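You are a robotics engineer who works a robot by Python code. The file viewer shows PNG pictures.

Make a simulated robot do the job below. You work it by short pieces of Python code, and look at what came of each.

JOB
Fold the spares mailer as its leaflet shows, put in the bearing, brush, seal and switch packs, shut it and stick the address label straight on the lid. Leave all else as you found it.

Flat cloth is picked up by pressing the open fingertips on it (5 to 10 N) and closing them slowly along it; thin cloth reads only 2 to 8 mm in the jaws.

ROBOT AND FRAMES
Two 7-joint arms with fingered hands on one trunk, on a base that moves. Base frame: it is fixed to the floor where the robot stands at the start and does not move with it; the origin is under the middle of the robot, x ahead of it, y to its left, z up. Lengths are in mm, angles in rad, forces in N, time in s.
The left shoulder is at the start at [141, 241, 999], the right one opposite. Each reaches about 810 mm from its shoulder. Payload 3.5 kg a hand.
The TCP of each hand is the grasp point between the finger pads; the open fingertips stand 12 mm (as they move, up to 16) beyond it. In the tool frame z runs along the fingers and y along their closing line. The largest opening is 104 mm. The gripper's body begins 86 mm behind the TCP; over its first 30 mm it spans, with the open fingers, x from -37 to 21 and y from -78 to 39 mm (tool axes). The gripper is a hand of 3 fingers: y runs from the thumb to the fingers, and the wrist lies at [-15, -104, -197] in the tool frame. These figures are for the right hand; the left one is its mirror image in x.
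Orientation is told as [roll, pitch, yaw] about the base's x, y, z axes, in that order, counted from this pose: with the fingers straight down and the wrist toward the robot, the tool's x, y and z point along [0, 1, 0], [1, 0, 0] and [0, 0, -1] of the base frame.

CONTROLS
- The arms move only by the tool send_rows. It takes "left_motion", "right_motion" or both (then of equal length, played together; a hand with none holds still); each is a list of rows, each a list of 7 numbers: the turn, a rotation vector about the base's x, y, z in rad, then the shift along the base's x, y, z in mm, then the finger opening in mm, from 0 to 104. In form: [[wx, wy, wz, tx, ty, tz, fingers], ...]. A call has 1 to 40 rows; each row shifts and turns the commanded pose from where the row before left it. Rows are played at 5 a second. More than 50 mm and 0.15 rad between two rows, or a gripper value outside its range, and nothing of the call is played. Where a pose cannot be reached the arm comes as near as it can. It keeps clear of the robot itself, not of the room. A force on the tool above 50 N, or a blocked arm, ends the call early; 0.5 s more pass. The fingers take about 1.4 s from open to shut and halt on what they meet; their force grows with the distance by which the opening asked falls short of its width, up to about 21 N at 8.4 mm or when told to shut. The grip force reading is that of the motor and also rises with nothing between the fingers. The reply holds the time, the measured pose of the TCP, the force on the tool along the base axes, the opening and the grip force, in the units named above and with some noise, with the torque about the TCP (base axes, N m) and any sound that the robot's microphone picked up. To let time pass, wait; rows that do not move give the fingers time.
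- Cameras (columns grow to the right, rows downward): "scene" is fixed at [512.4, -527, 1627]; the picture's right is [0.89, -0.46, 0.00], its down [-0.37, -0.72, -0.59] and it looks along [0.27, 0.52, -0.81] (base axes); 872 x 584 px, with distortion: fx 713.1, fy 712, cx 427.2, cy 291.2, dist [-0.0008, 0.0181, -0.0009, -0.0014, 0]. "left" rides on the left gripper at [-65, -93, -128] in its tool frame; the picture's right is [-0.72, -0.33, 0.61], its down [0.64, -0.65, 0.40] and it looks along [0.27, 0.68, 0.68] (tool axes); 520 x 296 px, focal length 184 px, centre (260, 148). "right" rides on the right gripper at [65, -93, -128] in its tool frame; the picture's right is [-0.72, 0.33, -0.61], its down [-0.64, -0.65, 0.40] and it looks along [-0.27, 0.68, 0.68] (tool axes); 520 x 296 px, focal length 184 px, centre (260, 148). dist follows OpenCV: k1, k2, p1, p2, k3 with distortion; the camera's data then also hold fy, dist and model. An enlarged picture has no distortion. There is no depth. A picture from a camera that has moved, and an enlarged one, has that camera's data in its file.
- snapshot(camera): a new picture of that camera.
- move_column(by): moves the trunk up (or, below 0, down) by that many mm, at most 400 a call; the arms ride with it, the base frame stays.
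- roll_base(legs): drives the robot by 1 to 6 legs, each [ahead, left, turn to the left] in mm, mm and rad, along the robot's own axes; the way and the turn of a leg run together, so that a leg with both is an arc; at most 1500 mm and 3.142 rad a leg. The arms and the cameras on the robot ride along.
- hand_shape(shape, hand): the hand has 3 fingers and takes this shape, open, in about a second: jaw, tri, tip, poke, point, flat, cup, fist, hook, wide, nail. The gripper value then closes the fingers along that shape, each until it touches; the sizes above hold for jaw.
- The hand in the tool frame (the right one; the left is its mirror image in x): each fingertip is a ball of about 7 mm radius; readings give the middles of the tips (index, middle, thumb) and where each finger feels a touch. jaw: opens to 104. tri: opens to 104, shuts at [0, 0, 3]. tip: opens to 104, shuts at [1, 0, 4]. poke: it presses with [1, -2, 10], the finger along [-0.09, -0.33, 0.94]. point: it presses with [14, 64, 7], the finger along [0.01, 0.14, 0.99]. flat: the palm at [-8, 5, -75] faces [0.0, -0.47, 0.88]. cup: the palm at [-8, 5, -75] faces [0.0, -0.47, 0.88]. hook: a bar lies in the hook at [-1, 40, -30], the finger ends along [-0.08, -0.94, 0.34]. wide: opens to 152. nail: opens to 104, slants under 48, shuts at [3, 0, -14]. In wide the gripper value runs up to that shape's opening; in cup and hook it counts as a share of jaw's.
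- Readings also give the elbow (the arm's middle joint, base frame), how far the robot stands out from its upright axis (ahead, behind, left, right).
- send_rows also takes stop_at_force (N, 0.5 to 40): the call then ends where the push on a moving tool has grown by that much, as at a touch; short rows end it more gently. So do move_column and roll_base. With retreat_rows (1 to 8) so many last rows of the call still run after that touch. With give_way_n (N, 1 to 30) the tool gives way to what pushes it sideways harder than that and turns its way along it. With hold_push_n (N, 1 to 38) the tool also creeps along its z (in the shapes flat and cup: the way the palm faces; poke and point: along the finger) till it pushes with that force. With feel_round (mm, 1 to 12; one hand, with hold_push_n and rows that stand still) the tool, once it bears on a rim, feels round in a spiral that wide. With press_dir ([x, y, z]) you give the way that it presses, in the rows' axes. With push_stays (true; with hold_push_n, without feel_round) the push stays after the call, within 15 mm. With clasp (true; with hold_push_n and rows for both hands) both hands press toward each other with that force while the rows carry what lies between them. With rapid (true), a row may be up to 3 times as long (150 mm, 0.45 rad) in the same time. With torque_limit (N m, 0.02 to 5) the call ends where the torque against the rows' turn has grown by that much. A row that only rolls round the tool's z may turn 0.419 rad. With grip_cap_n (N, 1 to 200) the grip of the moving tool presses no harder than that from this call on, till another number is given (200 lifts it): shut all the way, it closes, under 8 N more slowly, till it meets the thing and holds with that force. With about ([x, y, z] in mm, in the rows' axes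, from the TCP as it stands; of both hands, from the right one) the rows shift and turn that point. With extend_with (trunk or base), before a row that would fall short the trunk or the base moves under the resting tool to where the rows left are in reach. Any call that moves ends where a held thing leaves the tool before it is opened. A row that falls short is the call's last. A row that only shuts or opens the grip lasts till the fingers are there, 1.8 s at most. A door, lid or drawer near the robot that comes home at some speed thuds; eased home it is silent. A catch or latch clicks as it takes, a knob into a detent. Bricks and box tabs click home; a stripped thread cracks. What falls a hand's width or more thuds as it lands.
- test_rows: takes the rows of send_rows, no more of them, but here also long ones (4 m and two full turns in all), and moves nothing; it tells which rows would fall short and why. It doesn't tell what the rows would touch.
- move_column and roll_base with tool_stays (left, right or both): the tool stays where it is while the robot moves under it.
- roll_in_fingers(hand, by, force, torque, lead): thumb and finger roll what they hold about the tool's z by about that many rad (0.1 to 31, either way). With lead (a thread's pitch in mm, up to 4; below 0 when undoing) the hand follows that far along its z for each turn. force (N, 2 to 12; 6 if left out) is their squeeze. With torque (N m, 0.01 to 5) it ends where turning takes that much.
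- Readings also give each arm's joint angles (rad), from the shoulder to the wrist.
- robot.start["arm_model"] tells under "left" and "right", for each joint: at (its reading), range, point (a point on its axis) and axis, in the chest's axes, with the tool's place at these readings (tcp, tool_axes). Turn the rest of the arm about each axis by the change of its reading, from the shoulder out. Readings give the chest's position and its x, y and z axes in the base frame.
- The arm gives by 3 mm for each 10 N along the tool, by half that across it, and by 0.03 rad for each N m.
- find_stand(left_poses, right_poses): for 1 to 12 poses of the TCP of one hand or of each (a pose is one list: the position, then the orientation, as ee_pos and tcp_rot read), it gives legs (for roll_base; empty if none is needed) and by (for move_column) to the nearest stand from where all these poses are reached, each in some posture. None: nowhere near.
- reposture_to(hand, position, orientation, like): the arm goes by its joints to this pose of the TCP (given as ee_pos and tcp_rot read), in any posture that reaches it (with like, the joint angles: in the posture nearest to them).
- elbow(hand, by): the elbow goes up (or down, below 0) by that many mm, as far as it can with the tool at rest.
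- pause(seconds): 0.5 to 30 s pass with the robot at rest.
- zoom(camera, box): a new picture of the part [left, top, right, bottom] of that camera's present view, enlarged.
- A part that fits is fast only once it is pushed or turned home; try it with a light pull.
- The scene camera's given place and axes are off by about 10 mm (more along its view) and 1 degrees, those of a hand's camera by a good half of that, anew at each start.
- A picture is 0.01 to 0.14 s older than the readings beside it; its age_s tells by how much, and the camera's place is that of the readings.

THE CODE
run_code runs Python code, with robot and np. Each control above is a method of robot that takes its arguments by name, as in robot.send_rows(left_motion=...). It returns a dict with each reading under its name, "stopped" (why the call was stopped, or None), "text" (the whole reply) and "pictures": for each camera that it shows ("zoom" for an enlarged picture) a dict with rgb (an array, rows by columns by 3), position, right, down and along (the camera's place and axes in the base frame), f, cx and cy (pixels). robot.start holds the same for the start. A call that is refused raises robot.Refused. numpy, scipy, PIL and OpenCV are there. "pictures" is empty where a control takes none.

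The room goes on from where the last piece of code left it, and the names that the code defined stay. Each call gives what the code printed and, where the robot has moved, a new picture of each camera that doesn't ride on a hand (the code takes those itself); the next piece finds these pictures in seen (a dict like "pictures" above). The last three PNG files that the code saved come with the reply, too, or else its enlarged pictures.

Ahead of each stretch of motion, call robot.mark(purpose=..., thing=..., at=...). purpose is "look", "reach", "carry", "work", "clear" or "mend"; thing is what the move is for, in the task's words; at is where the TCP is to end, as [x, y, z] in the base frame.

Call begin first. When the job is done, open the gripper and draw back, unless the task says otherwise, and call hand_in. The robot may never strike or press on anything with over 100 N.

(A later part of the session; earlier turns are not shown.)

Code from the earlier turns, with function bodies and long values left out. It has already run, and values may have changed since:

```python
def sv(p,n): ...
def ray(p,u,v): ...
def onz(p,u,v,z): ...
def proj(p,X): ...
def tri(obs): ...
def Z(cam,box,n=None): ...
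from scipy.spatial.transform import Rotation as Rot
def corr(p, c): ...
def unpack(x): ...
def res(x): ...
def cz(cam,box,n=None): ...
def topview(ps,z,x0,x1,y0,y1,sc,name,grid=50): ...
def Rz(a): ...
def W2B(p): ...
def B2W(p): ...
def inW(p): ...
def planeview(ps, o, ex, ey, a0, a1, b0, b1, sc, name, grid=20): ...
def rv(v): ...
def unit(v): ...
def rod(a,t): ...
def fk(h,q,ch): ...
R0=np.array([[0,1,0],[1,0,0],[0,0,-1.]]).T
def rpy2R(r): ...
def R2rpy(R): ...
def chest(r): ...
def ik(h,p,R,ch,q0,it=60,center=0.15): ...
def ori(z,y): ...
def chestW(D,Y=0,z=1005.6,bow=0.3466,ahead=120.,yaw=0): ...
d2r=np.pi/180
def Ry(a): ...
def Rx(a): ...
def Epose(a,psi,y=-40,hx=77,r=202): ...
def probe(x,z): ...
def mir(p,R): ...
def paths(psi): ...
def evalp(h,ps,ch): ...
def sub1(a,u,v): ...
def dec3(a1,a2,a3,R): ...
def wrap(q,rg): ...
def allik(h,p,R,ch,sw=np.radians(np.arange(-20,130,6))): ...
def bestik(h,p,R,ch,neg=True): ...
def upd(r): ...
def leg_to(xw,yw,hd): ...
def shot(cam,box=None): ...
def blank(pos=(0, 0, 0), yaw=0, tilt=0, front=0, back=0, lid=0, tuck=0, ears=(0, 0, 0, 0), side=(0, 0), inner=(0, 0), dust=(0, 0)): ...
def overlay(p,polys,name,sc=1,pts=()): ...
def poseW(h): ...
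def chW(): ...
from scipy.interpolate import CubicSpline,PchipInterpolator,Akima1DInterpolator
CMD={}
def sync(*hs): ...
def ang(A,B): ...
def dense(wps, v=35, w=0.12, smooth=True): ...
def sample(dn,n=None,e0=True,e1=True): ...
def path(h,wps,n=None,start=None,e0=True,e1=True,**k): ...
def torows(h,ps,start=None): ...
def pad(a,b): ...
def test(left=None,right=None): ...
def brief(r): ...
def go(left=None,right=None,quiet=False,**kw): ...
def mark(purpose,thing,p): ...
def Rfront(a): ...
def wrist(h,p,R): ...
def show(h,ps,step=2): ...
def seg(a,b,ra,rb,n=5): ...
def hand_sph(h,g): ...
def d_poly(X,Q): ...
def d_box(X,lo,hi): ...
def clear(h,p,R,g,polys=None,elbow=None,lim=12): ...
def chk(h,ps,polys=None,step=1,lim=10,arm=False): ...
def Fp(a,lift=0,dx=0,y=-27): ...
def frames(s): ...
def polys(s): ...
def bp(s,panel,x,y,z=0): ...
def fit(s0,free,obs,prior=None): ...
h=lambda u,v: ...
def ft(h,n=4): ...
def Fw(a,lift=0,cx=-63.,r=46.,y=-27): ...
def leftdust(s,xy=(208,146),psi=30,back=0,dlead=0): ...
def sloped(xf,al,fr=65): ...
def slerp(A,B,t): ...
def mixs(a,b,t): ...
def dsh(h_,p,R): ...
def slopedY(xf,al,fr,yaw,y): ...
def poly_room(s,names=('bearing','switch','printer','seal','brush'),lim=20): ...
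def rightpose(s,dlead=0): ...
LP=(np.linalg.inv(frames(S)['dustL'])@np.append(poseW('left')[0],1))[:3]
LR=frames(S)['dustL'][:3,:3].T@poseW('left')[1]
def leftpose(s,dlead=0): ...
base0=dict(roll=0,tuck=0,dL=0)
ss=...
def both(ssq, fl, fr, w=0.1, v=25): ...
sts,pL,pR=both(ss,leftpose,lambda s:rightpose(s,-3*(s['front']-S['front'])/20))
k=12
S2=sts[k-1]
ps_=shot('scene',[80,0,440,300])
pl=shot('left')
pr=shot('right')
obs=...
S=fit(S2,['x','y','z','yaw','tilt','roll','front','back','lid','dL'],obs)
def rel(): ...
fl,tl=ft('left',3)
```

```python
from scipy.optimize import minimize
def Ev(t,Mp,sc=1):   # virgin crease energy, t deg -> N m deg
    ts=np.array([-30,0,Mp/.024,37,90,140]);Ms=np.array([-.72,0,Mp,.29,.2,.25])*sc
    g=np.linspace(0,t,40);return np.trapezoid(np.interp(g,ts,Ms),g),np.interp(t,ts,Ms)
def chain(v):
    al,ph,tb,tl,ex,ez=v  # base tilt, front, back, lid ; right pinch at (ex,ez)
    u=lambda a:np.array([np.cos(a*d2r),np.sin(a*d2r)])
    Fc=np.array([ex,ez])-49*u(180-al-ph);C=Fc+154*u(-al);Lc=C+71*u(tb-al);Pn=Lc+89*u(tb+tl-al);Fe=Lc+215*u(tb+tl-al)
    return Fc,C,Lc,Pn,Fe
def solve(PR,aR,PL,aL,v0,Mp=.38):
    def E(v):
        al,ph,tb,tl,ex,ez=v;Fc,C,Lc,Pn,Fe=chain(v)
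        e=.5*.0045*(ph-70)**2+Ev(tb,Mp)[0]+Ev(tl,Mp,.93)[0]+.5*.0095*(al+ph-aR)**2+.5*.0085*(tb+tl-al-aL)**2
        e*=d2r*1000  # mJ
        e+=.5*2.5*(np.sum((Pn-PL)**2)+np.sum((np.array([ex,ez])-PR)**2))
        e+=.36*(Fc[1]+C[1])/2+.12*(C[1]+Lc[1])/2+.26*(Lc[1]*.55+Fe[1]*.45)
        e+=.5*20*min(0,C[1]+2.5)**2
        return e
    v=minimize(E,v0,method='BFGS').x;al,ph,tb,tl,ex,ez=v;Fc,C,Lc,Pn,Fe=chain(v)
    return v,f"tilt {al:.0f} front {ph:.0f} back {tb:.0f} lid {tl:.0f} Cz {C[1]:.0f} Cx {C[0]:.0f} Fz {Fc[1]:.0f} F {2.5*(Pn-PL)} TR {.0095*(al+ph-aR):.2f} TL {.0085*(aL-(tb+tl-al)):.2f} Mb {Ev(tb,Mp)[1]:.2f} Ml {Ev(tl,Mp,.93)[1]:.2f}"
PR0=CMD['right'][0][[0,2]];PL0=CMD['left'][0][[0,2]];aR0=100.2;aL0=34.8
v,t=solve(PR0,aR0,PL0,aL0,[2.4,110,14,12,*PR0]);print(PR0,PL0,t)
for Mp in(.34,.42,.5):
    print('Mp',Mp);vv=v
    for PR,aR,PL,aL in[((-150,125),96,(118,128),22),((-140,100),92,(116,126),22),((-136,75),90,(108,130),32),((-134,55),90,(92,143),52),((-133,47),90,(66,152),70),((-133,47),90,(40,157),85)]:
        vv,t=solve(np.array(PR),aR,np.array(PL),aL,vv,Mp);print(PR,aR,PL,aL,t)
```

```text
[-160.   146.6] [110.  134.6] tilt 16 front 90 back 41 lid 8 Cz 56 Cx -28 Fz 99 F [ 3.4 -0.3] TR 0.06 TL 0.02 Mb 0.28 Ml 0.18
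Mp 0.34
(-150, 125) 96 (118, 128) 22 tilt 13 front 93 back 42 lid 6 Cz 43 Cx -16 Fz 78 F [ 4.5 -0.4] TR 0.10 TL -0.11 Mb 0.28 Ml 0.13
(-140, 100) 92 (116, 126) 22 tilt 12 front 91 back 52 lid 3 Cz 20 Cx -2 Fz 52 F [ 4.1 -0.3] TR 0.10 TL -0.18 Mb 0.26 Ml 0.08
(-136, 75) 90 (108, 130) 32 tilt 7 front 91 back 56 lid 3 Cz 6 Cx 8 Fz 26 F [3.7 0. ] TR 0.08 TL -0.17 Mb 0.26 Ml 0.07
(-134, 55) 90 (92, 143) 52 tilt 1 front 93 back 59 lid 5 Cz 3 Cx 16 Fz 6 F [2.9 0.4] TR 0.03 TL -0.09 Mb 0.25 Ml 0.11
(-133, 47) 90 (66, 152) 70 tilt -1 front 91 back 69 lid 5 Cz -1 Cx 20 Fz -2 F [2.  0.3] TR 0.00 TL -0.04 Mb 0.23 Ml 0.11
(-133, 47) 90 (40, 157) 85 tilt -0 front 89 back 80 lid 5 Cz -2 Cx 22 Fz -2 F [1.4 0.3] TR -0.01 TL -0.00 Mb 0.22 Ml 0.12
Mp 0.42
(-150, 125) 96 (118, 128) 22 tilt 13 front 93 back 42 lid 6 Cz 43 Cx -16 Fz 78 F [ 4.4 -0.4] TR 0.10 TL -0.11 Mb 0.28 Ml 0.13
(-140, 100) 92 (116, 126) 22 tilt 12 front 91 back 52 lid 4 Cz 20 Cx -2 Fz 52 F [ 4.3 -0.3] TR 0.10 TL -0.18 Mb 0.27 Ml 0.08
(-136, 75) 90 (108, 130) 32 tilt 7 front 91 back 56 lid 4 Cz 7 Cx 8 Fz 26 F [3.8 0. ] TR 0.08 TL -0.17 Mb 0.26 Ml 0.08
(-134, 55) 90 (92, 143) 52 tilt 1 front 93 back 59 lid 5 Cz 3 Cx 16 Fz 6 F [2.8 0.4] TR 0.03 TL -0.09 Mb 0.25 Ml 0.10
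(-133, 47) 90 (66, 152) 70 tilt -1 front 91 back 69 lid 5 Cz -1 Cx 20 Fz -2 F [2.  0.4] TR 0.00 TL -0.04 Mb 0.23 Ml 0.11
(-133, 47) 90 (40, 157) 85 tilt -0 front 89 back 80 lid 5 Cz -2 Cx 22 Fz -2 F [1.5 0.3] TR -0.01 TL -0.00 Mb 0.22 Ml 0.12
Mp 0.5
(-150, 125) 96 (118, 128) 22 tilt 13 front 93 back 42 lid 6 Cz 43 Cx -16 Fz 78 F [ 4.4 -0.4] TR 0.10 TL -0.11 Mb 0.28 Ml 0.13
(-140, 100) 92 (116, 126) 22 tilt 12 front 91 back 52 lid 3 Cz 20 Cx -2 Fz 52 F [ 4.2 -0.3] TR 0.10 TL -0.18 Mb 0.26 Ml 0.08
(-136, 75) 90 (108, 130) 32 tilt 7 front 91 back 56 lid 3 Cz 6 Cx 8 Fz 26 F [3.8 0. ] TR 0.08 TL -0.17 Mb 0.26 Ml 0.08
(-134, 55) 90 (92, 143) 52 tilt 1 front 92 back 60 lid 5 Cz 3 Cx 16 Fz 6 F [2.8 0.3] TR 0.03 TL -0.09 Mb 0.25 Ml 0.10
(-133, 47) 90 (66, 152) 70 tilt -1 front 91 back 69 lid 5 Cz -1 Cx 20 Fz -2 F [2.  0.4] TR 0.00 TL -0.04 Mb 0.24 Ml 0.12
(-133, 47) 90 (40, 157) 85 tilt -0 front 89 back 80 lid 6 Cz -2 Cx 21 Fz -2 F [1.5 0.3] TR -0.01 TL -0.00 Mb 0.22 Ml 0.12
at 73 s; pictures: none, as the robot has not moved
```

```python
def applied(PR,aR,PL,aL,tb):
    def E(w,tb):
        al,ph,tl,ex,ez=w;Fc,C,Lc,Pn,Fe=chain([al,ph,tb,tl,ex,ez])
        e=(.5*.0045*(ph-70)**2+.5*.022*tl**2+.5*.0095*(al+ph-aR)**2+.5*.0085*(tb+tl-al-aL)**2)*d2r*1000
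        e+=.5*2.5*(np.sum((Pn-PL)**2)+np.sum((np.array([ex,ez])-PR)**2))
        e+=.36*(Fc[1]+C[1])/2+.12*(C[1]+Lc[1])/2+.26*(Lc[1]*.55+Fe[1]*.45)
        return e
    w=minimize(E,[2,110,10,*PR],args=(tb,),method='BFGS').x;M=-(E(w,tb+.01)-E(w,tb-.01))/.02/d2r/1000
    al,ph,tl,ex,ez=w;Fc,C,Lc,Pn,Fe=chain([al,ph,tb,tl,ex,ez])
    return f"tb {tb} Mb {M:.2f} Ml {.022*tl:.2f} tilt {al:.0f} front {ph:.0f} Cz {C[1]:.0f} Fz {Fc[1]:.0f} F {2.5*(Pn-PL)} TR {.0095*(al+ph-aR):.2f} TL {.0085*(aL-(tb+tl-al)):.2f}"
print(applied(PR0,aR0,PL0,aL0,13.7))
for PR,aR,PL,aL in[((-145,135),95,(122,126),22),((-140,125),90,(122,118),20),((-140,125),90,(114,118),20),((-140,125),90,(106,118),20),((-135,100),90,(115,112),25),((-135,100),85,(112,112),25),((-135,100),90,(100,112),25)]:
    print(PR,aR,PL,aL)
    for tb in(15,20): print('   ',applied(np.array(PR),aR,np.array(PL),aL,tb))
```

```text
tb 13.7 Mb 0.48 Ml 0.43 tilt 7 front 114 Cz 86 Fz 104 F [9.9 0.1] TR 0.20 TL 0.07
(-145, 135) 95 (122, 126) 22
    tb 15 Mb 0.50 Ml 0.41 tilt 7 front 116 Cz 76 Fz 93 F [11.7  0. ] TR 0.26 TL -0.04
    tb 20 Mb 0.50 Ml 0.37 tilt 9 front 112 Cz 70 Fz 92 F [10.5 -0.1] TR 0.24 TL -0.05
(-140, 125) 90 (122, 118) 20
    tb 15 Mb 0.59 Ml 0.49 tilt 7 front 117 Cz 64 Fz 84 F [13.7  0.1] TR 0.32 TL -0.08
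    tb 20 Mb 0.59 Ml 0.45 tilt 9 front 113 Cz 58 Fz 83 F [12.4  0.1] TR 0.30 TL -0.10
(-140, 125) 90 (114, 118) 20
    tb 15 Mb 0.70 Ml 0.62 tilt 9 front 118 Cz 61 Fz 86 F [15.5  0.1] TR 0.36 TL -0.12
    tb 20 Mb 0.71 Ml 0.58 tilt 11 front 115 Cz 56 Fz 85 F [14.2  0. ] TR 0.34 TL -0.13
(-140, 125) 90 (106, 118) 20
    tb 15 Mb 0.82 Ml 0.76 tilt 11 front 119 Cz 58 Fz 87 F [17.  0.] TR 0.39 TL -0.16
    tb 20 Mb 0.83 Ml 0.71 tilt 13 front 116 Cz 53 Fz 87 F [15.8 -0. ] TR 0.37 TL -0.16
(-135, 100) 90 (115, 112) 25
    tb 15 Mb 0.75 Ml 0.68 tilt 6 front 120 Cz 44 Fz 60 F [15.8  1.2] TR 0.34 TL -0.13
    tb 20 Mb 0.75 Ml 0.62 tilt 7 front 117 Cz 39 Fz 59 F [14.6  1.1] TR 0.33 TL -0.13
(-135, 100) 85 (112, 112) 25
    tb 15 Mb 0.81 Ml 0.75 tilt 6 front 119 Cz 42 Fz 59 F [16.7  1.4] TR 0.39 TL -0.15
    tb 20 Mb 0.81 Ml 0.69 tilt 8 front 116 Cz 37 Fz 59 F [15.5  1.2] TR 0.37 TL -0.16
(-135, 100) 90 (100, 112) 25
    tb 15 Mb 0.96 Ml 0.93 tilt 9 front 122 Cz 38 Fz 62 F [18.4  1.3] TR 0.39 TL -0.20
    tb 20 Mb 0.97 Ml 0.87 tilt 10 front 119 Cz 33 Fz 61 F [17.2  1.2] TR 0.37 TL -0.20
at 73 s; pictures: none, as the robot has not moved
```

```python
OFF=0
def step(PR,aR,PL,aL,v0,Mp):
    def E(v):
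        al,ph,tb,tl,ex,ez=v;Fc,C,Lc,Pn,Fe=chain(v)
        e=(.5*.0045*(ph-70)**2+Ev(tb,Mp)[0]+Ev(tl,Mp,.93)[0]+.5*.0095*(al+ph-aR)**2+.5*.0085*(tb+tl-al-aL)**2)*d2r*1000
        e+=.5*2.*(np.sum((Pn-PL-[OFF,0])**2)+np.sum((np.array([ex,ez])-PR)**2))
        e+=.36*(Fc[1]+C[1])/2+.12*(C[1]+Lc[1])/2+.26*(Lc[1]*.55+Fe[1]*.45)+.5*20*min(0,C[1]+2.5)**2
        return e
    v=np.array(v0,float)
    for i in range(25):
        b=[(None,None)]*6;b[2]=(v[2]-1,v[2]+1);b[3]=(v[3]-1,v[3]+1)
        v2=minimize(E,v,method='SLSQP',bounds=b).x;dn=abs(v2-v)[2:4].max();v=v2
        if dn<.9:break
    al,ph,tb,tl,ex,ez=v;Fc,C,Lc,Pn,Fe=chain(v)
    return v,f"tilt {al:.0f} front {ph:.0f} back {tb:.0f} lid {tl:.0f} C {C.round()} Fz {Fc[1]:.0f} F {2*(Pn-PL-[OFF,0])} TR {.0095*(al+ph-aR):.2f} TL {.0085*(aL-(tb+tl-al)):.2f} Mb {Ev(tb,Mp)[1]:.2f} Ml {Ev(tl,Mp,.93)[1]:.2f}"
for OFF in(3,5,7): print(OFF,step(PR0,aR0,PL0,aL0,[2.4,110,13,11,*PR0],.5)[1])
OFF=5
WP=[(*PR0,aR0,*PL0,aL0),(-148,132,95,120,124,20),(-142,115,92,120,118,17),(-138,95,90,116,118,22),(-136,75,90,108,128,32),(-134,57,90,92,143,52),(-133,48,90,66,152,70),(-133,47,90,40,157,85)]
for Mp in(.34,.42,.52):
    print('Mp',Mp);vv=[2.4,110,13,11,*PR0]
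    for a,b in zip(WP,WP[1:]):
        for t in(.5,1):
            w=np.array(a)*(1-t)+np.array(b)*t;vv,tx=step(w[:2],w[2],w[3:5],w[5],vv,Mp)
            if t==1 or b in WP[1:4]: print(w.round(),tx)
```

```text
3 tilt 7 front 109 back 18 lid 16 C [-33.  83.] Fz 102 F [7.8 0.1] TR 0.15 TL 0.07 Mb 0.42 Ml 0.35
5 tilt 7 front 109 back 17 lid 15 C [-32.  84.] Fz 102 F [7.5 0.1] TR 0.14 TL 0.08 Mb 0.40 Ml 0.34
7 tilt 6 front 108 back 16 lid 14 C [-30.  86.] Fz 101 F [7.1 0.1] TR 0.13 TL 0.09 Mb 0.38 Ml 0.32
Mp 0.34
[-154.  139.   98.  115.  129.   27.] tilt 13 front 94 back 35 lid 8 C [-20.  57.] Fz 92 F [ 4.3 -0.3] TR 0.09 TL -0.02 Mb 0.29 Ml 0.17
[-148.  132.   95.  120.  124.   20.] tilt 13 front 94 back 36 lid 7 C [-15.  51.] Fz 85 F [ 4.9 -0.4] TR 0.12 TL -0.09 Mb 0.29 Ml 0.15
[-145.  124.   94.  120.  121.   18.] tilt 13 front 92 back 40 lid 5 C [-11.  41.] Fz 76 F [ 4.7 -0.5] TR 0.12 TL -0.12 Mb 0.28 Ml 0.12
[-142  115   92  120  118   17] tilt 14 front 91 back 44 lid 5 C [-7. 31.] Fz 68 F [ 4.7 -0.5] TR 0.12 TL -0.15 Mb 0.28 Ml 0.10
[-140.  105.   91.  118.  118.   20.] tilt 13 front 90 back 47 lid 4 C [-3. 23.] Fz 57 F [ 4.4 -0.4] TR 0.12 TL -0.16 Mb 0.27 Ml 0.09
[-138   95   90  116  118   22] tilt 12 front 90 back 50 lid 4 C [ 1. 15.] Fz 47 F [ 4.3 -0.3] TR 0.11 TL -0.17 Mb 0.27 Ml 0.09
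[-136   75   90  108  128   32] tilt 6 front 92 back 52 lid 4 C [8. 9.] Fz 26 F [3.8 0.1] TR 0.08 TL -0.15 Mb 0.26 Ml 0.09
[-134   57   90   92  143   52] tilt 0 front 93 back 56 lid 5 C [16.  6.] Fz 8 F [2.8 0.4] TR 0.03 TL -0.08 Mb 0.26 Ml 0.12
[-133   48   90   66  152   70] tilt -1 front 91 back 67 lid 6 C [20.  1.] Fz -2 F [2.  0.4] TR 0.00 TL -0.03 Mb 0.24 Ml 0.13
[-133   47   90   40  157   85] tilt -1 front 89 back 77 lid 6 C [21. -1.] Fz -3 F [1.5 0.4] TR -0.01 TL 0.01 Mb 0.22 Ml 0.13
Mp 0.42
[-154.  139.   98.  115.  129.   27.] tilt 6 front 110 back 17 lid 14 C [-26.  79.] Fz 95 F [8.4 0. ] TR 0.17 TL 0.02 Mb 0.40 Ml 0.31
[-148.  132.   95.  120.  124.   20.] tilt 5 front 111 back 16 lid 13 C [-21.  74.] Fz 88 F [ 9.3 -0.1] TR 0.21 TL -0.03 Mb 0.39 Ml 0.28
[-145.  124.   94.  120.  121.   18.] tilt 13 front 93 back 40 lid 6 C [-11.  41.] Fz 76 F [ 4.8 -0.5] TR 0.12 TL -0.12 Mb 0.28 Ml 0.13
[-142  115   92  120  118   17] tilt 14 front 91 back 44 lid 5 C [-7. 31.] Fz 68 F [ 4.7 -0.5] TR 0.12 TL -0.15 Mb 0.28 Ml 0.10
[-140.  105.   91.  118.  118.   20.] tilt 13 front 90 back 47 lid 4 C [-3. 23.] Fz 57 F [ 4.5 -0.4] TR 0.12 TL -0.16 Mb 0.27 Ml 0.09
[-138   95   90  116  118   22] tilt 12 front 90 back 50 lid 4 C [ 1. 15.] Fz 47 F [ 4.3 -0.3] TR 0.11 TL -0.17 Mb 0.27 Ml 0.08
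[-136   75   90  108  128   32] tilt 6 front 93 back 52 lid 4 C [8. 9.] Fz 26 F [3.9 0.1] TR 0.08 TL -0.15 Mb 0.26 Ml 0.09
[-134   57   90   92  143   52] tilt 0 front 93 back 56 lid 5 C [15.  7.] Fz 8 F [2.9 0.5] TR 0.04 TL -0.08 Mb 0.26 Ml 0.12
[-133   48   90   66  152   70] tilt -1 front 91 back 67 lid 6 C [20.  1.] Fz -2 F [2.1 0.4] TR 0.00 TL -0.03 Mb 0.24 Ml 0.13
[-133   47   90   40  157   85] tilt -1 front 89 back 78 lid 6 C [22. -1.] Fz -3 F [1.4 0.3] TR -0.02 TL 0.01 Mb 0.22 Ml 0.13
Mp 0.52
[-154.  139.   98.  115.  129.   27.] tilt 6 front 110 back 17 lid 14 C [-26.  79.] Fz 95 F [8.4 0. ] TR 0.17 TL 0.02 Mb 0.40 Ml 0.31
[-148.  132.   95.  120.  124.   20.] tilt 5 front 111 back 16 lid 13 C [-21.  74.] Fz 88 F [ 9.3 -0.1] TR 0.21 TL -0.03 Mb 0.39 Ml 0.28
[-145.  124.   94.  120.  121.   18.] tilt 5 front 112 back 18 lid 13 C [-19.  66.] Fz 80 F [10.   0.1] TR 0.23 TL -0.06 Mb 0.43 Ml 0.30
[-142  115   92  120  118   17] tilt 5 front 113 back 19 lid 14 C [-17.  58.] Fz 71 F [10.7  0.3] TR 0.25 TL -0.10 Mb 0.46 Ml 0.31
[-140.  105.   91.  118.  118.   20.] tilt 4 front 113 back 21 lid 15 C [-15.  50.] Fz 61 F [11.   0.7] TR 0.25 TL -0.11 Mb 0.51 Ml 0.34
[-138   95   90  116  118   22] tilt 11 front 93 back 46 lid 6 C [-1. 18.] Fz 47 F [ 5.2 -0.1] TR 0.14 TL -0.16 Mb 0.27 Ml 0.13
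[-136   75   90  108  128   32] tilt 6 front 93 back 52 lid 4 C [ 8. 10.] Fz 26 F [4.  0.1] TR 0.08 TL -0.15 Mb 0.27 Ml 0.10
[-134   57   90   92  143   52] tilt 0 front 94 back 56 lid 6 C [15.  7.] Fz 7 F [3.  0.5] TR 0.04 TL -0.08 Mb 0.26 Ml 0.13
[-133   48   90   66  152   70] tilt -1 front 91 back 67 lid 6 C [20.  1.] Fz -2 F [2.  0.4] TR 0.00 TL -0.03 Mb 0.24 Ml 0.12
[-133   47   90   40  157   85] tilt -1 front 89 back 78 lid 6 C [22. -1.] Fz -2 F [1.4 0.3] TR -0.02 TL 0.01 Mb 0.22 Ml 0.13
at 73 s; pictures: none, as the robot has not moved
```

```python
def wp3(w,yaw,yl,yr=-43):
    sR=dict(yaw=yaw,front=w[2]);sL=dict(yaw=yaw,back=w[5])
    return (np.array([w[3],yl,w[4]]),leftpose(sL)[1],0),(np.array([w[0],yr,w[1]]),rightpose(sR)[1],0)
def path2(wl,wr,v=22,w=.1,e0=True,e1=True):
    A=[CMD['left']]+wl;B=[CMD['right']]+wr
    dt=[max(max(np.linalg.norm(X[i+1][0]-X[i][0])/v,ang(X[i][1],X[i+1][1])/w,abs(X[i+1][2]-X[i][2])/14,.3) for X in(A,B)) for i in range(len(wl))]
    T=np.concatenate([[0],np.cumsum(dt)]);n=int(np.ceil(T[-1]))+1;wv=np.ones(n)
    if n>2: wv[0]=.5 if e0 else 1;wv[-1]=.5 if e1 else 1
    u=np.minimum(np.cumsum(wv)/wv.sum()*T[-1],T[-1]);out=[]
    for X in(A,B):
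        Q=Rot.from_matrix([x[1] for x in X]).as_quat()
        for i in range(1,len(Q)):
            if Q[i]@Q[i-1]<0:Q[i]*=-1
        out.append(list(zip(PchipInterpolator(T,[x[0] for x in X])(u),Rot.from_quat(PchipInterpolator(T,Q)(u)).as_matrix(),np.interp(u,T,[x[2] for x in X]))))
    return out
print(np.degrees(ang(wp3(WP[0],2.1,122.6)[0][1],CMD['left'][1])),np.degrees(ang(wp3(WP[0],2.1,122.6)[1][1],CMD['right'][1])),CMD['left'][0],CMD['right'][0])
ws=[wp3(WP[1],2,121.5),wp3(WP[2],1.5,120),wp3(WP[3],1,118)]
pL,pR=path2([w[0] for w in ws],[w[1] for w in ws],v=12,w=.07)
print(len(pL),test(left=pL,right=pR).split('left fingertips')[0])
r=go(left=pL,right=pR)
S2=dict(x=-76,y=-14,z=17,yaw=1,tilt=12,front=90,back=50,lid=4)
ps_=shot('scene',[80,0,440,300]);overlay(ps_,polys(S2),'a.png',1)
pl=shot('left');overlay(pl,polys(S2),'b.png',2)
pr=shot('right');overlay(pr,polys(S2),'c.png',2)
```

```text
0.9833177721086213 0.06560314509999227 [110.  122.6 134.6] [-160.   -42.8  146.6]
9 every row is in reach

t=74.9 stopped=None
 left: p=[118.3 119.6 122.6] err=[2.3 1.6 4.6] aerr=0.5 F=[ 5.7  4.4 -0.2] T=[0.051, -0.171, -0.01] w=0.1 g=21.0 elb=[-213.  382.  232.] q=[1.39, 0.58, -1.13, 1.0, 2.01, -1.05, 1.52]
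 right: p=[-140.1  -43.5   92.9] err=[-2.1 -0.5 -2.1] aerr=0.6 F=[-5.3 -3.4 -1.6] T=[-0.018, 0.2, -0.05] w=0.1 g=21.2 elb=[-218. -404.  242.] q=[1.46, 0.66, -1.48, 2.46, 0.61, -1.5, 1.79]
  left_touch: [[-2.4, -6.0, 2.9], [15.8, 2.2, 7.4], [3.2, -6.1, 3.0]]
  right_touch: [[7.5, 1.5, 3.2], [-9.9, -1.2, 1.7], [-1.5, -3.6, 4.9]]
  left joints allow a turn about the tool's z of: [1.92, -0.349]
  right joints allow a turn about the tool's z of: [1.222, -1.047]
at 75 s; pictures: scene, a.png, b.png, c.png
```

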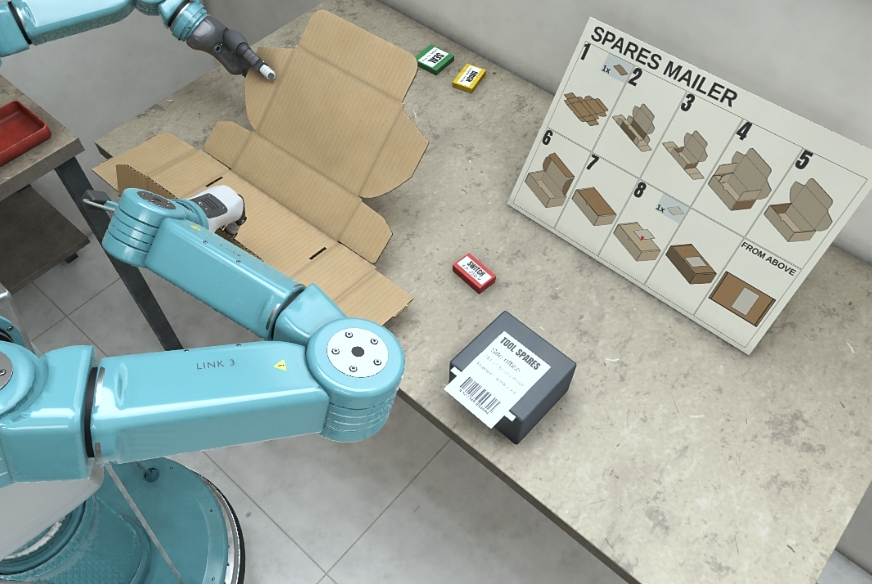

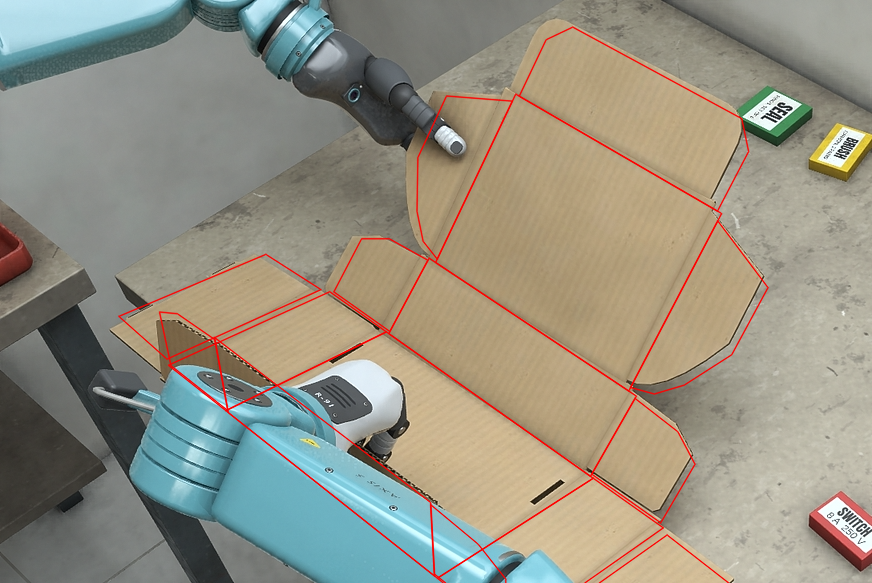

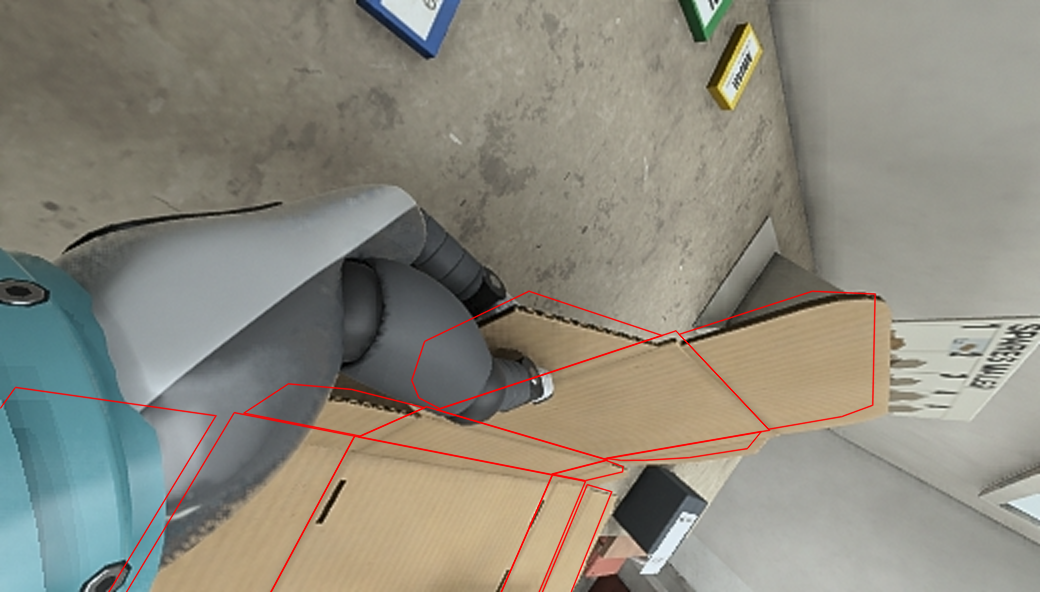

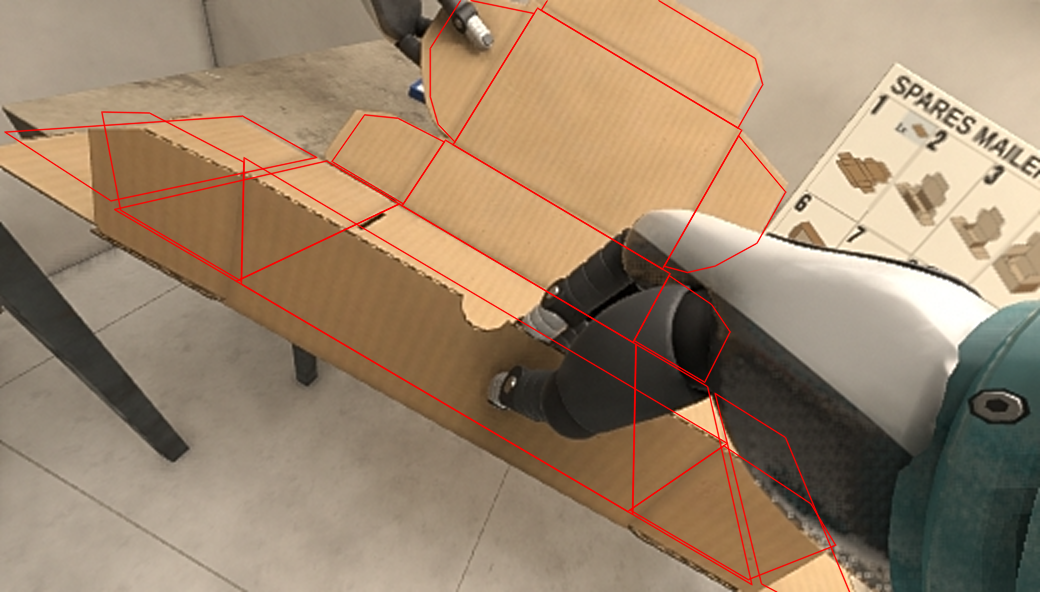

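```python
ws=[wp3(WP[4],.5,116),wp3(WP[5],0,114.5),wp3(WP[6],0,113.5),wp3((-133,47.5,91,40,156,85),0,113)]
pL,pR=path2([w[0] for w in ws],[w[1] for w in ws],v=18,w=.11)
print(len(pL),test(left=pL,right=pR).split('left fingertips')[0])
mark('work','mailer back wall',pL[-1][0])
r=go(left=pL,right=pR)
print(ft('left',3),ft('right',3))
S2=dict(x=-56,y=-15,z=-1,yaw=0,tilt=0,front=90,back=79,lid=5)
ps_=shot('scene',[80,0,440,340]);overlay(ps_,polys(S2),'a.png',1)
pl=shot('left');overlay(pl,polys(S2),'b.png',2)
pr=shot('right');overlay(pr,polys(S2),'c.png',2)
```

```text
11 every row is in reach

t=77.6 stopped=None
 left: p=[ 42.4 113.4 158.8] err=[2.4 0.4 2.8] aerr=0.3 F=[1.9 1.3 1.2] T=[-0.002, 0.022, 0.0] w=0.1 g=20.8 elb=[-321.  432.  139.] q=[0.77, 0.75, -0.67, 1.67, 2.0, -0.39, 0.57]
 right: p=[-134.2  -44.    46.9] err=[-1.2 -1.  -0.6] aerr=0.3 F=[-1.7 -1.9 -1.9] T=[0.019, -0.007, -0.05] w=0.1 g=20.6 elb=[-230. -409.  220.] q=[1.35, 0.67, -1.55, 2.38, 0.46, -1.41, 1.78]
  left_touch: [[-5.2, -2.1, 4.3], [12.6, -3.3, 2.4], [1.9, -5.0, 3.1]]
  right_touch: [[6.2, 1.0, 4.4], [-9.8, -0.7, 2.7], [-1.2, -3.4, 2.7]]
  left joints allow a turn about the tool's z of: [1.571, -2.269]
  right joints allow a turn about the tool's z of: [1.396, -1.396]
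([1.49, 1.92, 0.75], [0.002, 0.024, -0.003]) ([-1.33, -1.8, -1.6], [-0.02, -0.014, -0.057])
at 81 s; pictures: scene, a.png, b.png, c.png
```

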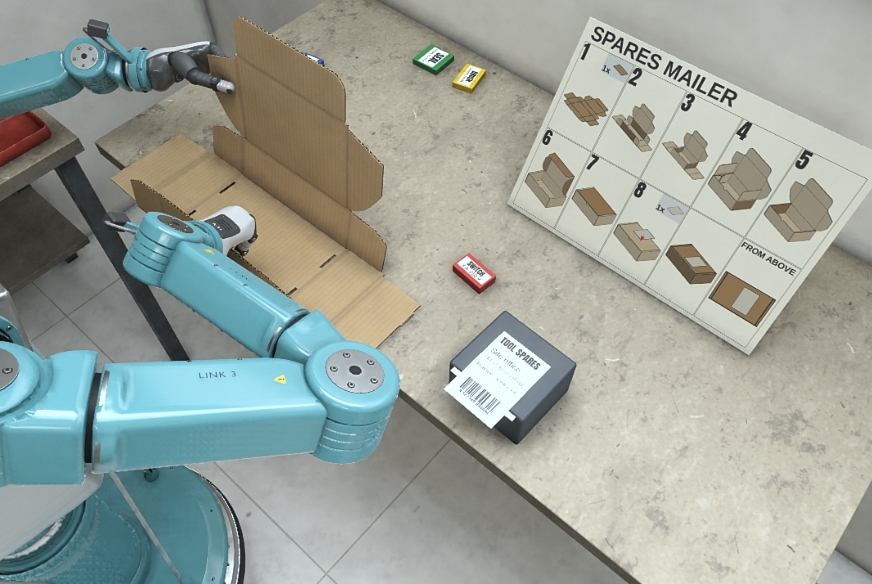

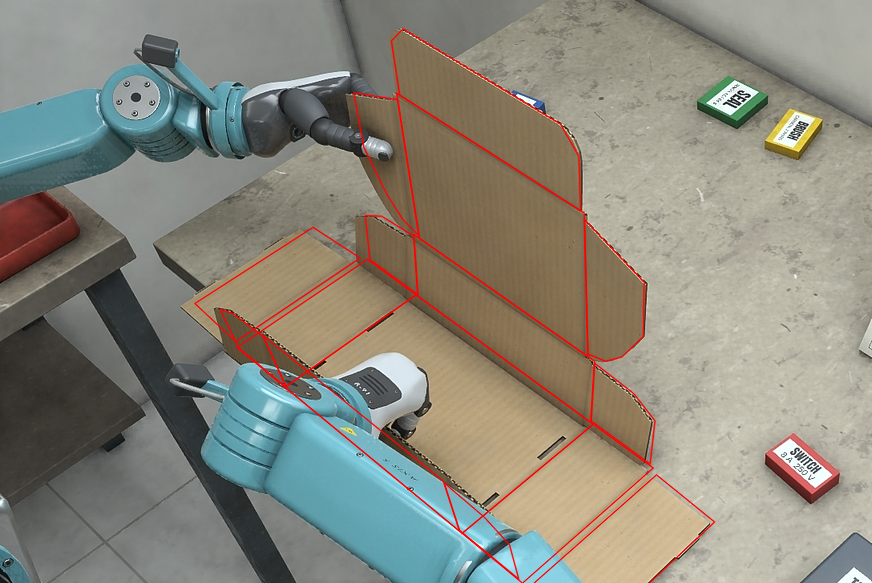

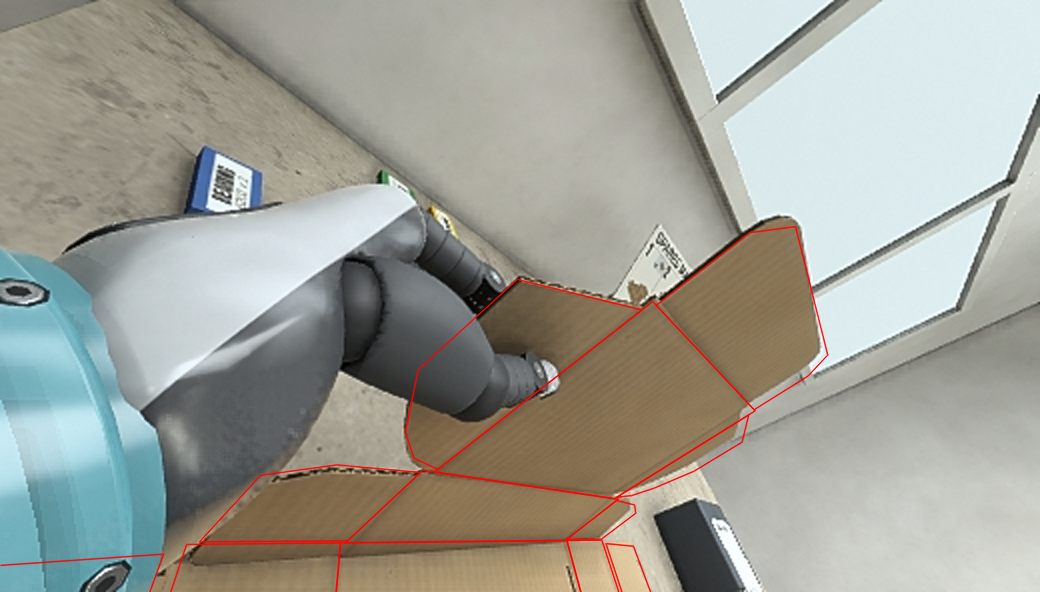

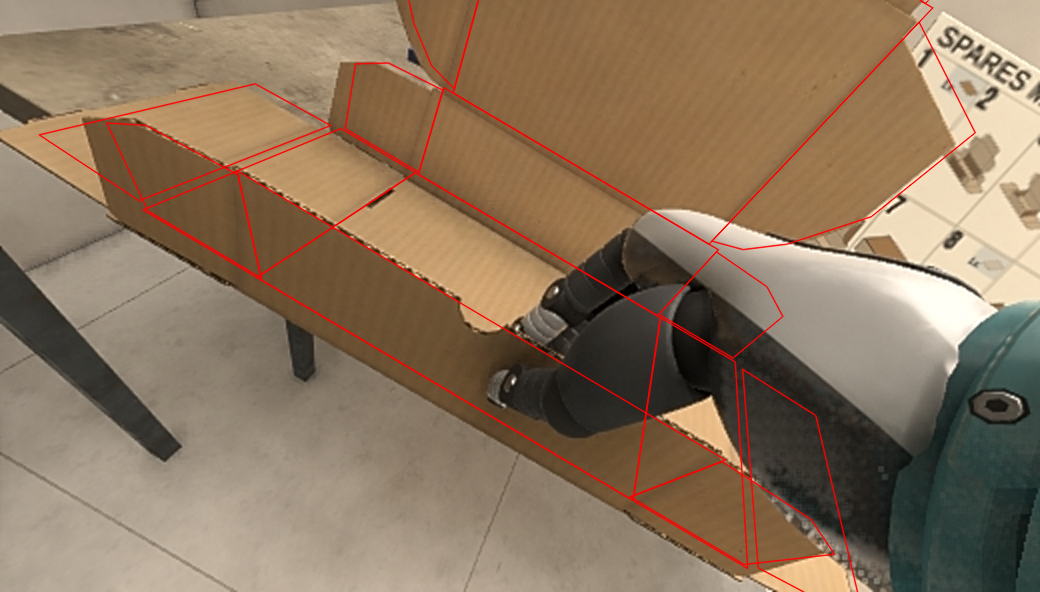

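```python
obs=[(ps_,(647,283),'dustR',(268,-172)),(ps_,(644,338),'dustR',(213,-172)),(ps_,(584,213),'lid',(297,-107)),(ps_,(653,419),'earBR',(130,-189)),(ps_,(551,447),'base',(40,-113.3,1.3)),(ps_,(710,521),'innerR',(70,-270)),(ps_,(181,304),'innerL',(-70,270)),(ps_,(304,229),'innerL',(70,270)),(ps_,(357,217),'earBL',(130,189)),(ps_,(380,320),'base',(40,113.3,1.3)),(ps_,(216,309),'earFL',(-130,189)),(ps_,(347,94),'dustL',(268,172)),
(pr,h(83,119),'earFL',(-130,189)),(pr,h(459,297),'front',(-148,10)),(pr,h(508,326),'front',(-148,-10)),(pr,h(380,200),'base',(40,113.3,1.3)),(pr,h(341,63),'earBL',(130,189)),(pr,h(953,150),'dustR',(268,-172)),
(pl,h(517,279),'dustL',(268,172)),(pl,h(653,298),'lid',(297,109)),(pl,h(262,482),'earBL',(130,189))]
S=fit(S2,['x','y','z','yaw','tilt','roll','front','back','lid','dL'],obs);rel()
def tipz(h_,R,g): return min((R@c)[2]-r for k in('itip','mtip','ttip') for c,r in hand_sph(h_,g)[k])
Rpin=Rz(18*d2r)@R0;gp=72
ppin=bp(S,'base',8,-231);ppin[2]=-1.3-tipz('right',Rpin,gp)
p0,Rr0,_=CMD['right']
pR=path('right',[(p0,Rr0,22),(p0+[4,-24,50],Rr0,34),(np.array([-95,-150,112.]),slerp(Rr0,Rpin,.6),55),(ppin+[-3,6,55],Rpin,gp),(ppin+[0,0,4],Rpin,gp,20)])
print(ppin,len(pR),test(right=pR).split('right fingertips')[0]);chk('right',pR,polys(S),lim=9)
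for b in(100,120,140,160,172): print(b,clear('right',ppin,Rpin,gp,{k:v for k,v in polys(dict(S,back=b,lid=3)).items() if k!='innerR'},lim=20))
```

```text
{'x': -61.8, 'y': -12.6, 'z': -2.6, 'yaw': 1.2, 'tilt': 0.9, 'roll': 1.0, 'front': 94.8, 'back': 76.3, 'lid': 7.6, 'dL': 1.2} res [0.5, 0.7, 0.5, 2.1, 1.2, 1.9, 1.3, 3.6, 0.8, 0.7, 1.6, 1.2, 2.6, 1.4, 2.2, 5.9, 3.3, 6.3, 1.9, 2.5, 4.9]
[-126.6  -29.9   -1.1    1. ] [[-0.3, -0.12, 0.95], [0.95, 0.03, 0.31], [-0.07, 0.99, 0.1]]
[240.4 126.7  -0.8   1. ] [[-1.0, 0.02, 0.02], [-0.02, -0.0, -1.0], [-0.02, -1.0, 0.0]]
[ -49.1 -243.3   10.2] 13 every row is in reach

0 [-133.  -43.   48.] 7 [(1, 'ttip', 'front'), (2, 'itip', 'front'), (3, 'mtip', 'front'), (4, 'index', 'front'), (7, 'thumb', 'front')]
1 [-133.  -43.   48.] 20 [(8, 'itip', 'front'), (8, 'ttip', 'front')]
12 [ -49. -243.   14.] 72 [(6, 'itip', 'table'), (6, 'mtip', 'table'), (6, 'ttip', 'table'), (8, 'ttip', 'innerR'), (9, 'itip', 'innerR')]
100 [(2, 'itip', 'table'), (2, 'mtip', 'table'), (2, 'ttip', 'table'), (15, 'index', 'table'), (15, 'itip', 'sideR'), (16, 'middle', 'table')]
120 [(2, 'itip', 'table'), (2, 'mtip', 'table'), (2, 'ttip', 'table'), (13, 'index', 'earBR'), (15, 'index', 'table'), (15, 'itip', 'sideR'), (16, 'middle', 'table')]
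140 [(2, 'itip', 'table'), (2, 'mtip', 'table'), (2, 'ttip', 'table'), (13, 'index', 'earBR'), (15, 'index', 'table'), (15, 'itip', 'sideR'), (16, 'itip', 'earBR'), (16, 'middle', 'table')]
160 [(2, 'itip', 'table'), (2, 'mtip', 'table'), (2, 'ttip', 'table'), (15, 'index', 'table'), (15, 'itip', 'earBR'), (15, 'itip', 'sideR'), (16, 'middle', 'table'), (18, 'index', 'earBR')]
172 [(2, 'itip', 'table'), (2, 'mtip', 'table'), (2, 'ttip', 'table'), (15, 'index', 'table'), (15, 'itip', 'sideR'), (16, 'middle', 'table'), (17, 'itip', 'earBR')]
at 81 s; pictures: scene
```

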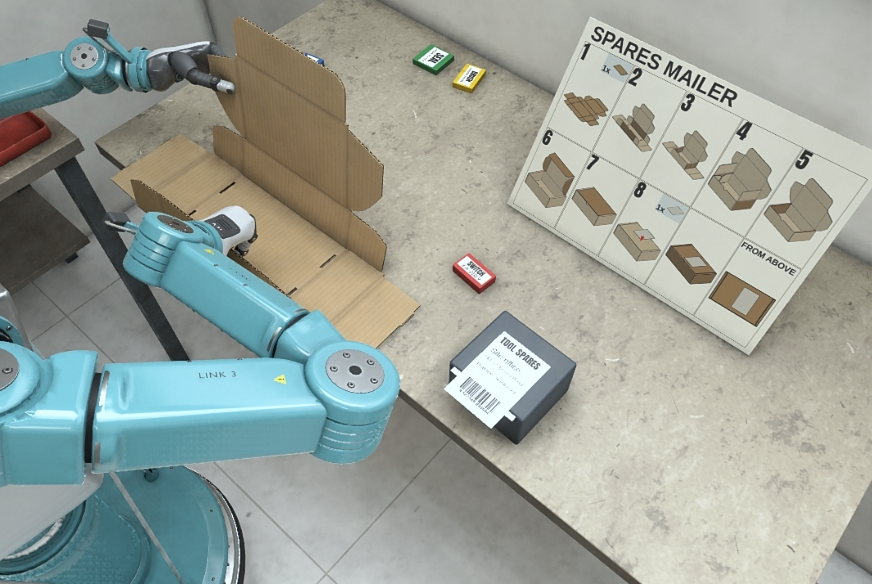

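```python
pl0,Rl0,_=CMD['left']
pL=[(pl0+[1,0,-2.5],Rl0,0),(pl0+[2,0,-4],Rl0,0)]
pR=[CMD['right']]+path('right',[(p0+[-8,0,0],Rr0,40),(p0+[-12,-22,48],Rr0,48),(np.array([-98,-150,112.]),slerp(Rr0,Rpin,.6),60),(ppin+[-3,6,45],Rpin,gp)])
print(test(right=pR).split('right fingertips')[0])
mark('reach','mailer right side panel',ppin)
r=go(left=pL,right=pR)
print(ft('left',2))
ps_=shot('scene',[80,0,440,340]);overlay(ps_,polys(S),'a.png',1)
pl=shot('left');overlay(pl,polys(S),'b.png',2)
pr=shot('right');overlay(pr,polys(S),'c.png',2)
```

```text
every row is in reach

t=83.7 stopped=None
 left: p=[ 42.  114.1 153.8] err=[0.  1.1 1.8] aerr=0.3 F=[ 0.6 -0.3  0.7] T=[0.001, 0.085, -0.02] w=0.1 g=21.4 elb=[-323.  429.  137.] q=[0.76, 0.74, -0.66, 1.66, 2.01, -0.39, 0.55]
 right: p=[ -51.9 -239.5   55.2] err=[ 0.2 -2.1  0. ] aerr=0.3 F=[-0.2  0.9 -0.6] T=[0.019, -0.007, 0.02] w=71.3 g=0.0 elb=[-316. -505.  285.] q=[1.51, 1.15, -1.52, 2.15, 0.89, -1.0, 0.87]
  left_touch: [[-5.7, 2.2, 3.8], [10.4, -4.7, 2.8], [0.7, -4.0, 3.1]]
  left joints allow a turn about the tool's z of: [1.571, -2.269]
  right joints allow a turn about the tool's z of: [2.269, -3.491]
([-0.08, -0.11, 0.22], [0.01, 0.12, -0.005])
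at 85 s; pictures: scene, a.png, b.png, c.png
```

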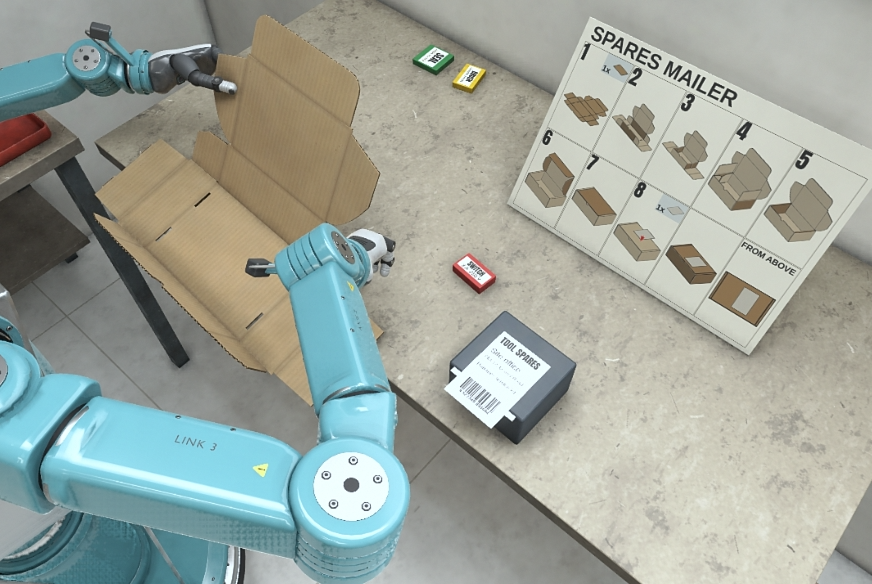

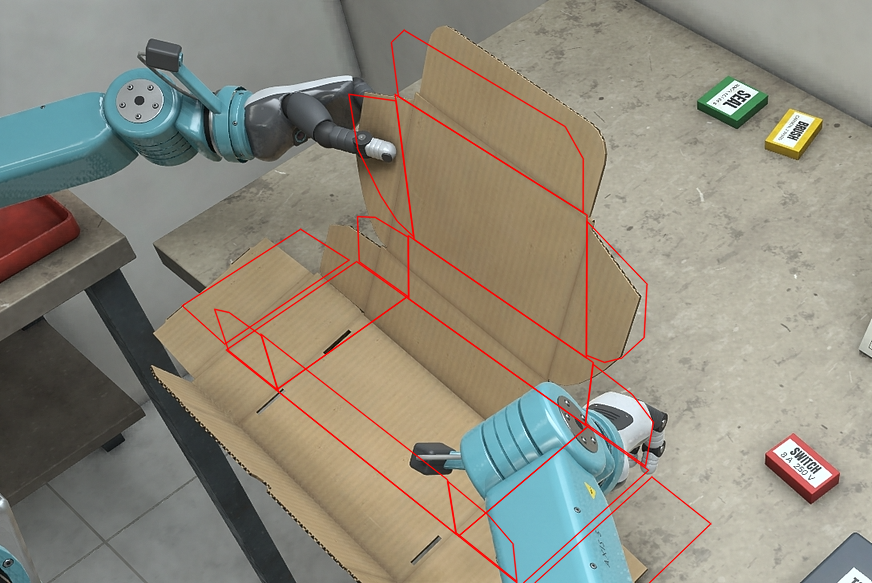

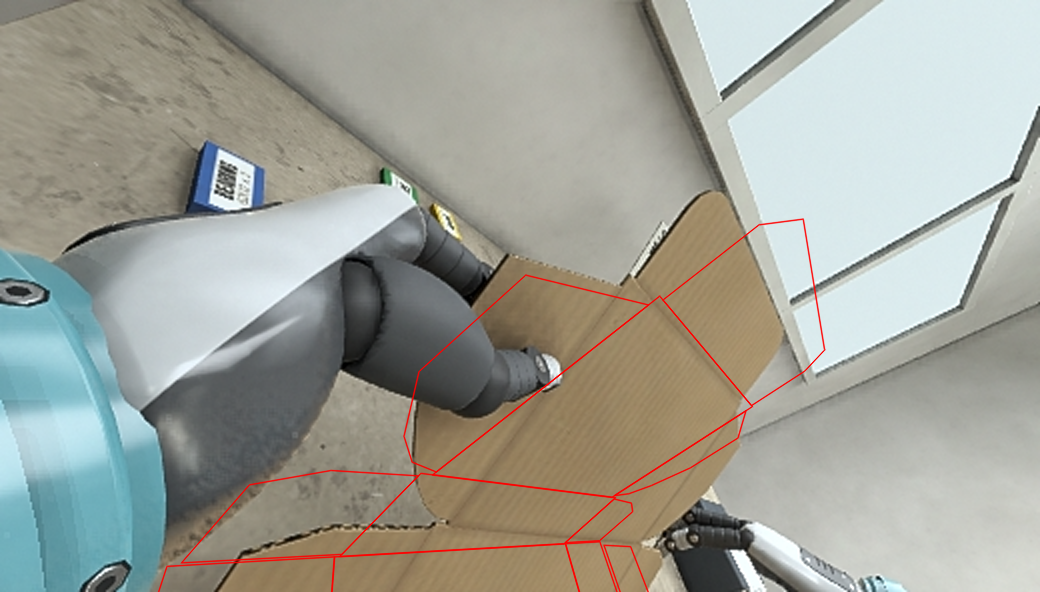

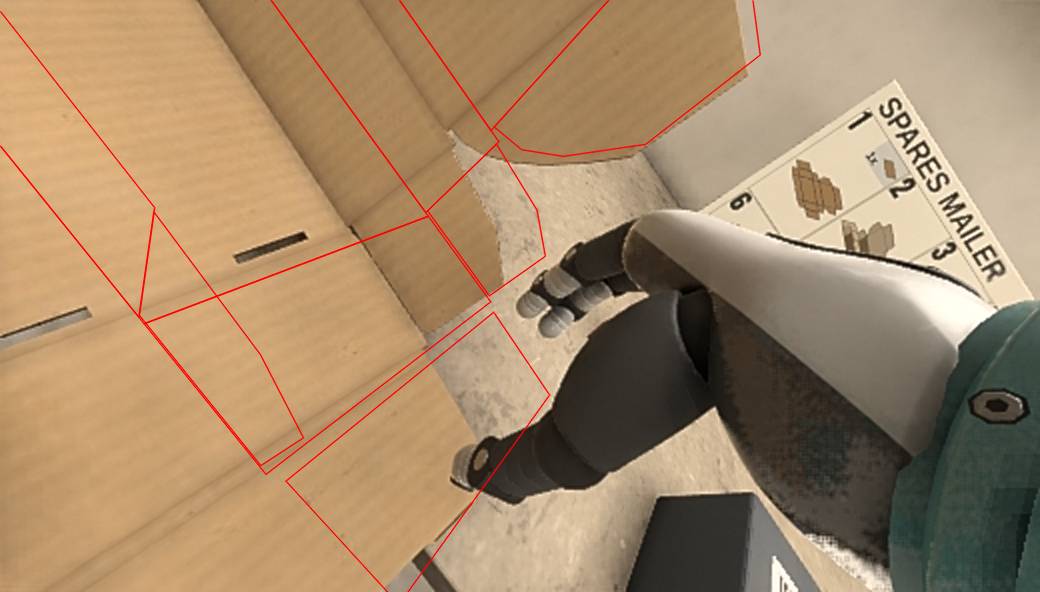

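```python
obs=[(ps_,(640,295),'dustR',(268,-172)),(ps_,(625,350),'dustR',(213,-172)),(ps_,(593,219),'lid',(297,-107)),(ps_,(426,549),'base',(-40,-113.3,1.3)),(ps_,(270,401),'base',(-40,113.3,1.3)),(ps_,(338,342),'base',(40,113.3,1.3)),(ps_,(155,331),'innerL',(-70,270)),(ps_,(264,240),'innerL',(70,270)),(ps_,(332,225),'earBL',(130,189)),(ps_,(151,365),'earFL',(-130,189)),(ps_,(364,94),'dustL',(268,172)),
(pr,h(270,248),'base',(40,-113.3,1.3)),(pr,h(352,229),'base',(77,-118)),(pr,h(747,75),'dustR',(268,-172)),(pr,h(449,132),'lid',(150,-110)),(pr,h(424,347),'sideR',(77,-193)),
(pl,h(507,255),'dustL',(268,172)),(pl,h(631,274),'lid',(297,109)),(pl,h(241,553),'earBL',(130,189))]
S=fit(dict(S,x=-115,yaw=-5,back=50,front=70),['x','y','z','yaw','tilt','roll','front','back','lid','dL'],obs);rel()
overlay(ps_,polys(S),'a.png',1);overlay(pr,polys(S),'c.png',2)
print(bp(S,'base',77,120),bp(S,'base',77,-120),bp(S,'base',-77,120),bp(S,'base',-77,-120),polys(S)['innerR'])
```

```text
{'x': -117.1, 'y': -5.9, 'z': 12.1, 'yaw': -3.0, 'tilt': -12.3, 'roll': 0.8, 'front': 74.7, 'back': 44.5, 'lid': 7.2, 'dL': 2.6} res [1.7, 5.8, 0.9, 0.7, 0.4, 1.0, 2.5, 2.6, 1.0, 0.0, 1.6, 3.1, 2.2, 2.1, 2.3, 3.5, 2.7, 3.7, 1.0]
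[ -78.6 -229.   170.4    1. ] [[-0.16, 0.43, 0.89], [0.93, 0.36, -0.01], [-0.32, 0.83, -0.46]]
[237.6 130.    1.3   1. ] [[-0.94, 0.34, 0.05], [-0.04, 0.04, -1.0], [-0.34, -0.94, -0.03]]
[-34.2 109.9  12.4] [ -46.1 -129.8    9.2] [-184.4  117.8  -20.4] [-196.4 -121.8  -23.6] [[-197.  -201.9  -23.9]
 [ -53.5 -209.5    7.4]
 [ -60.4 -279.2    5.8]
 [-197.1 -272.   -24. ]]
at 85 s; pictures: a.png, c.png
```

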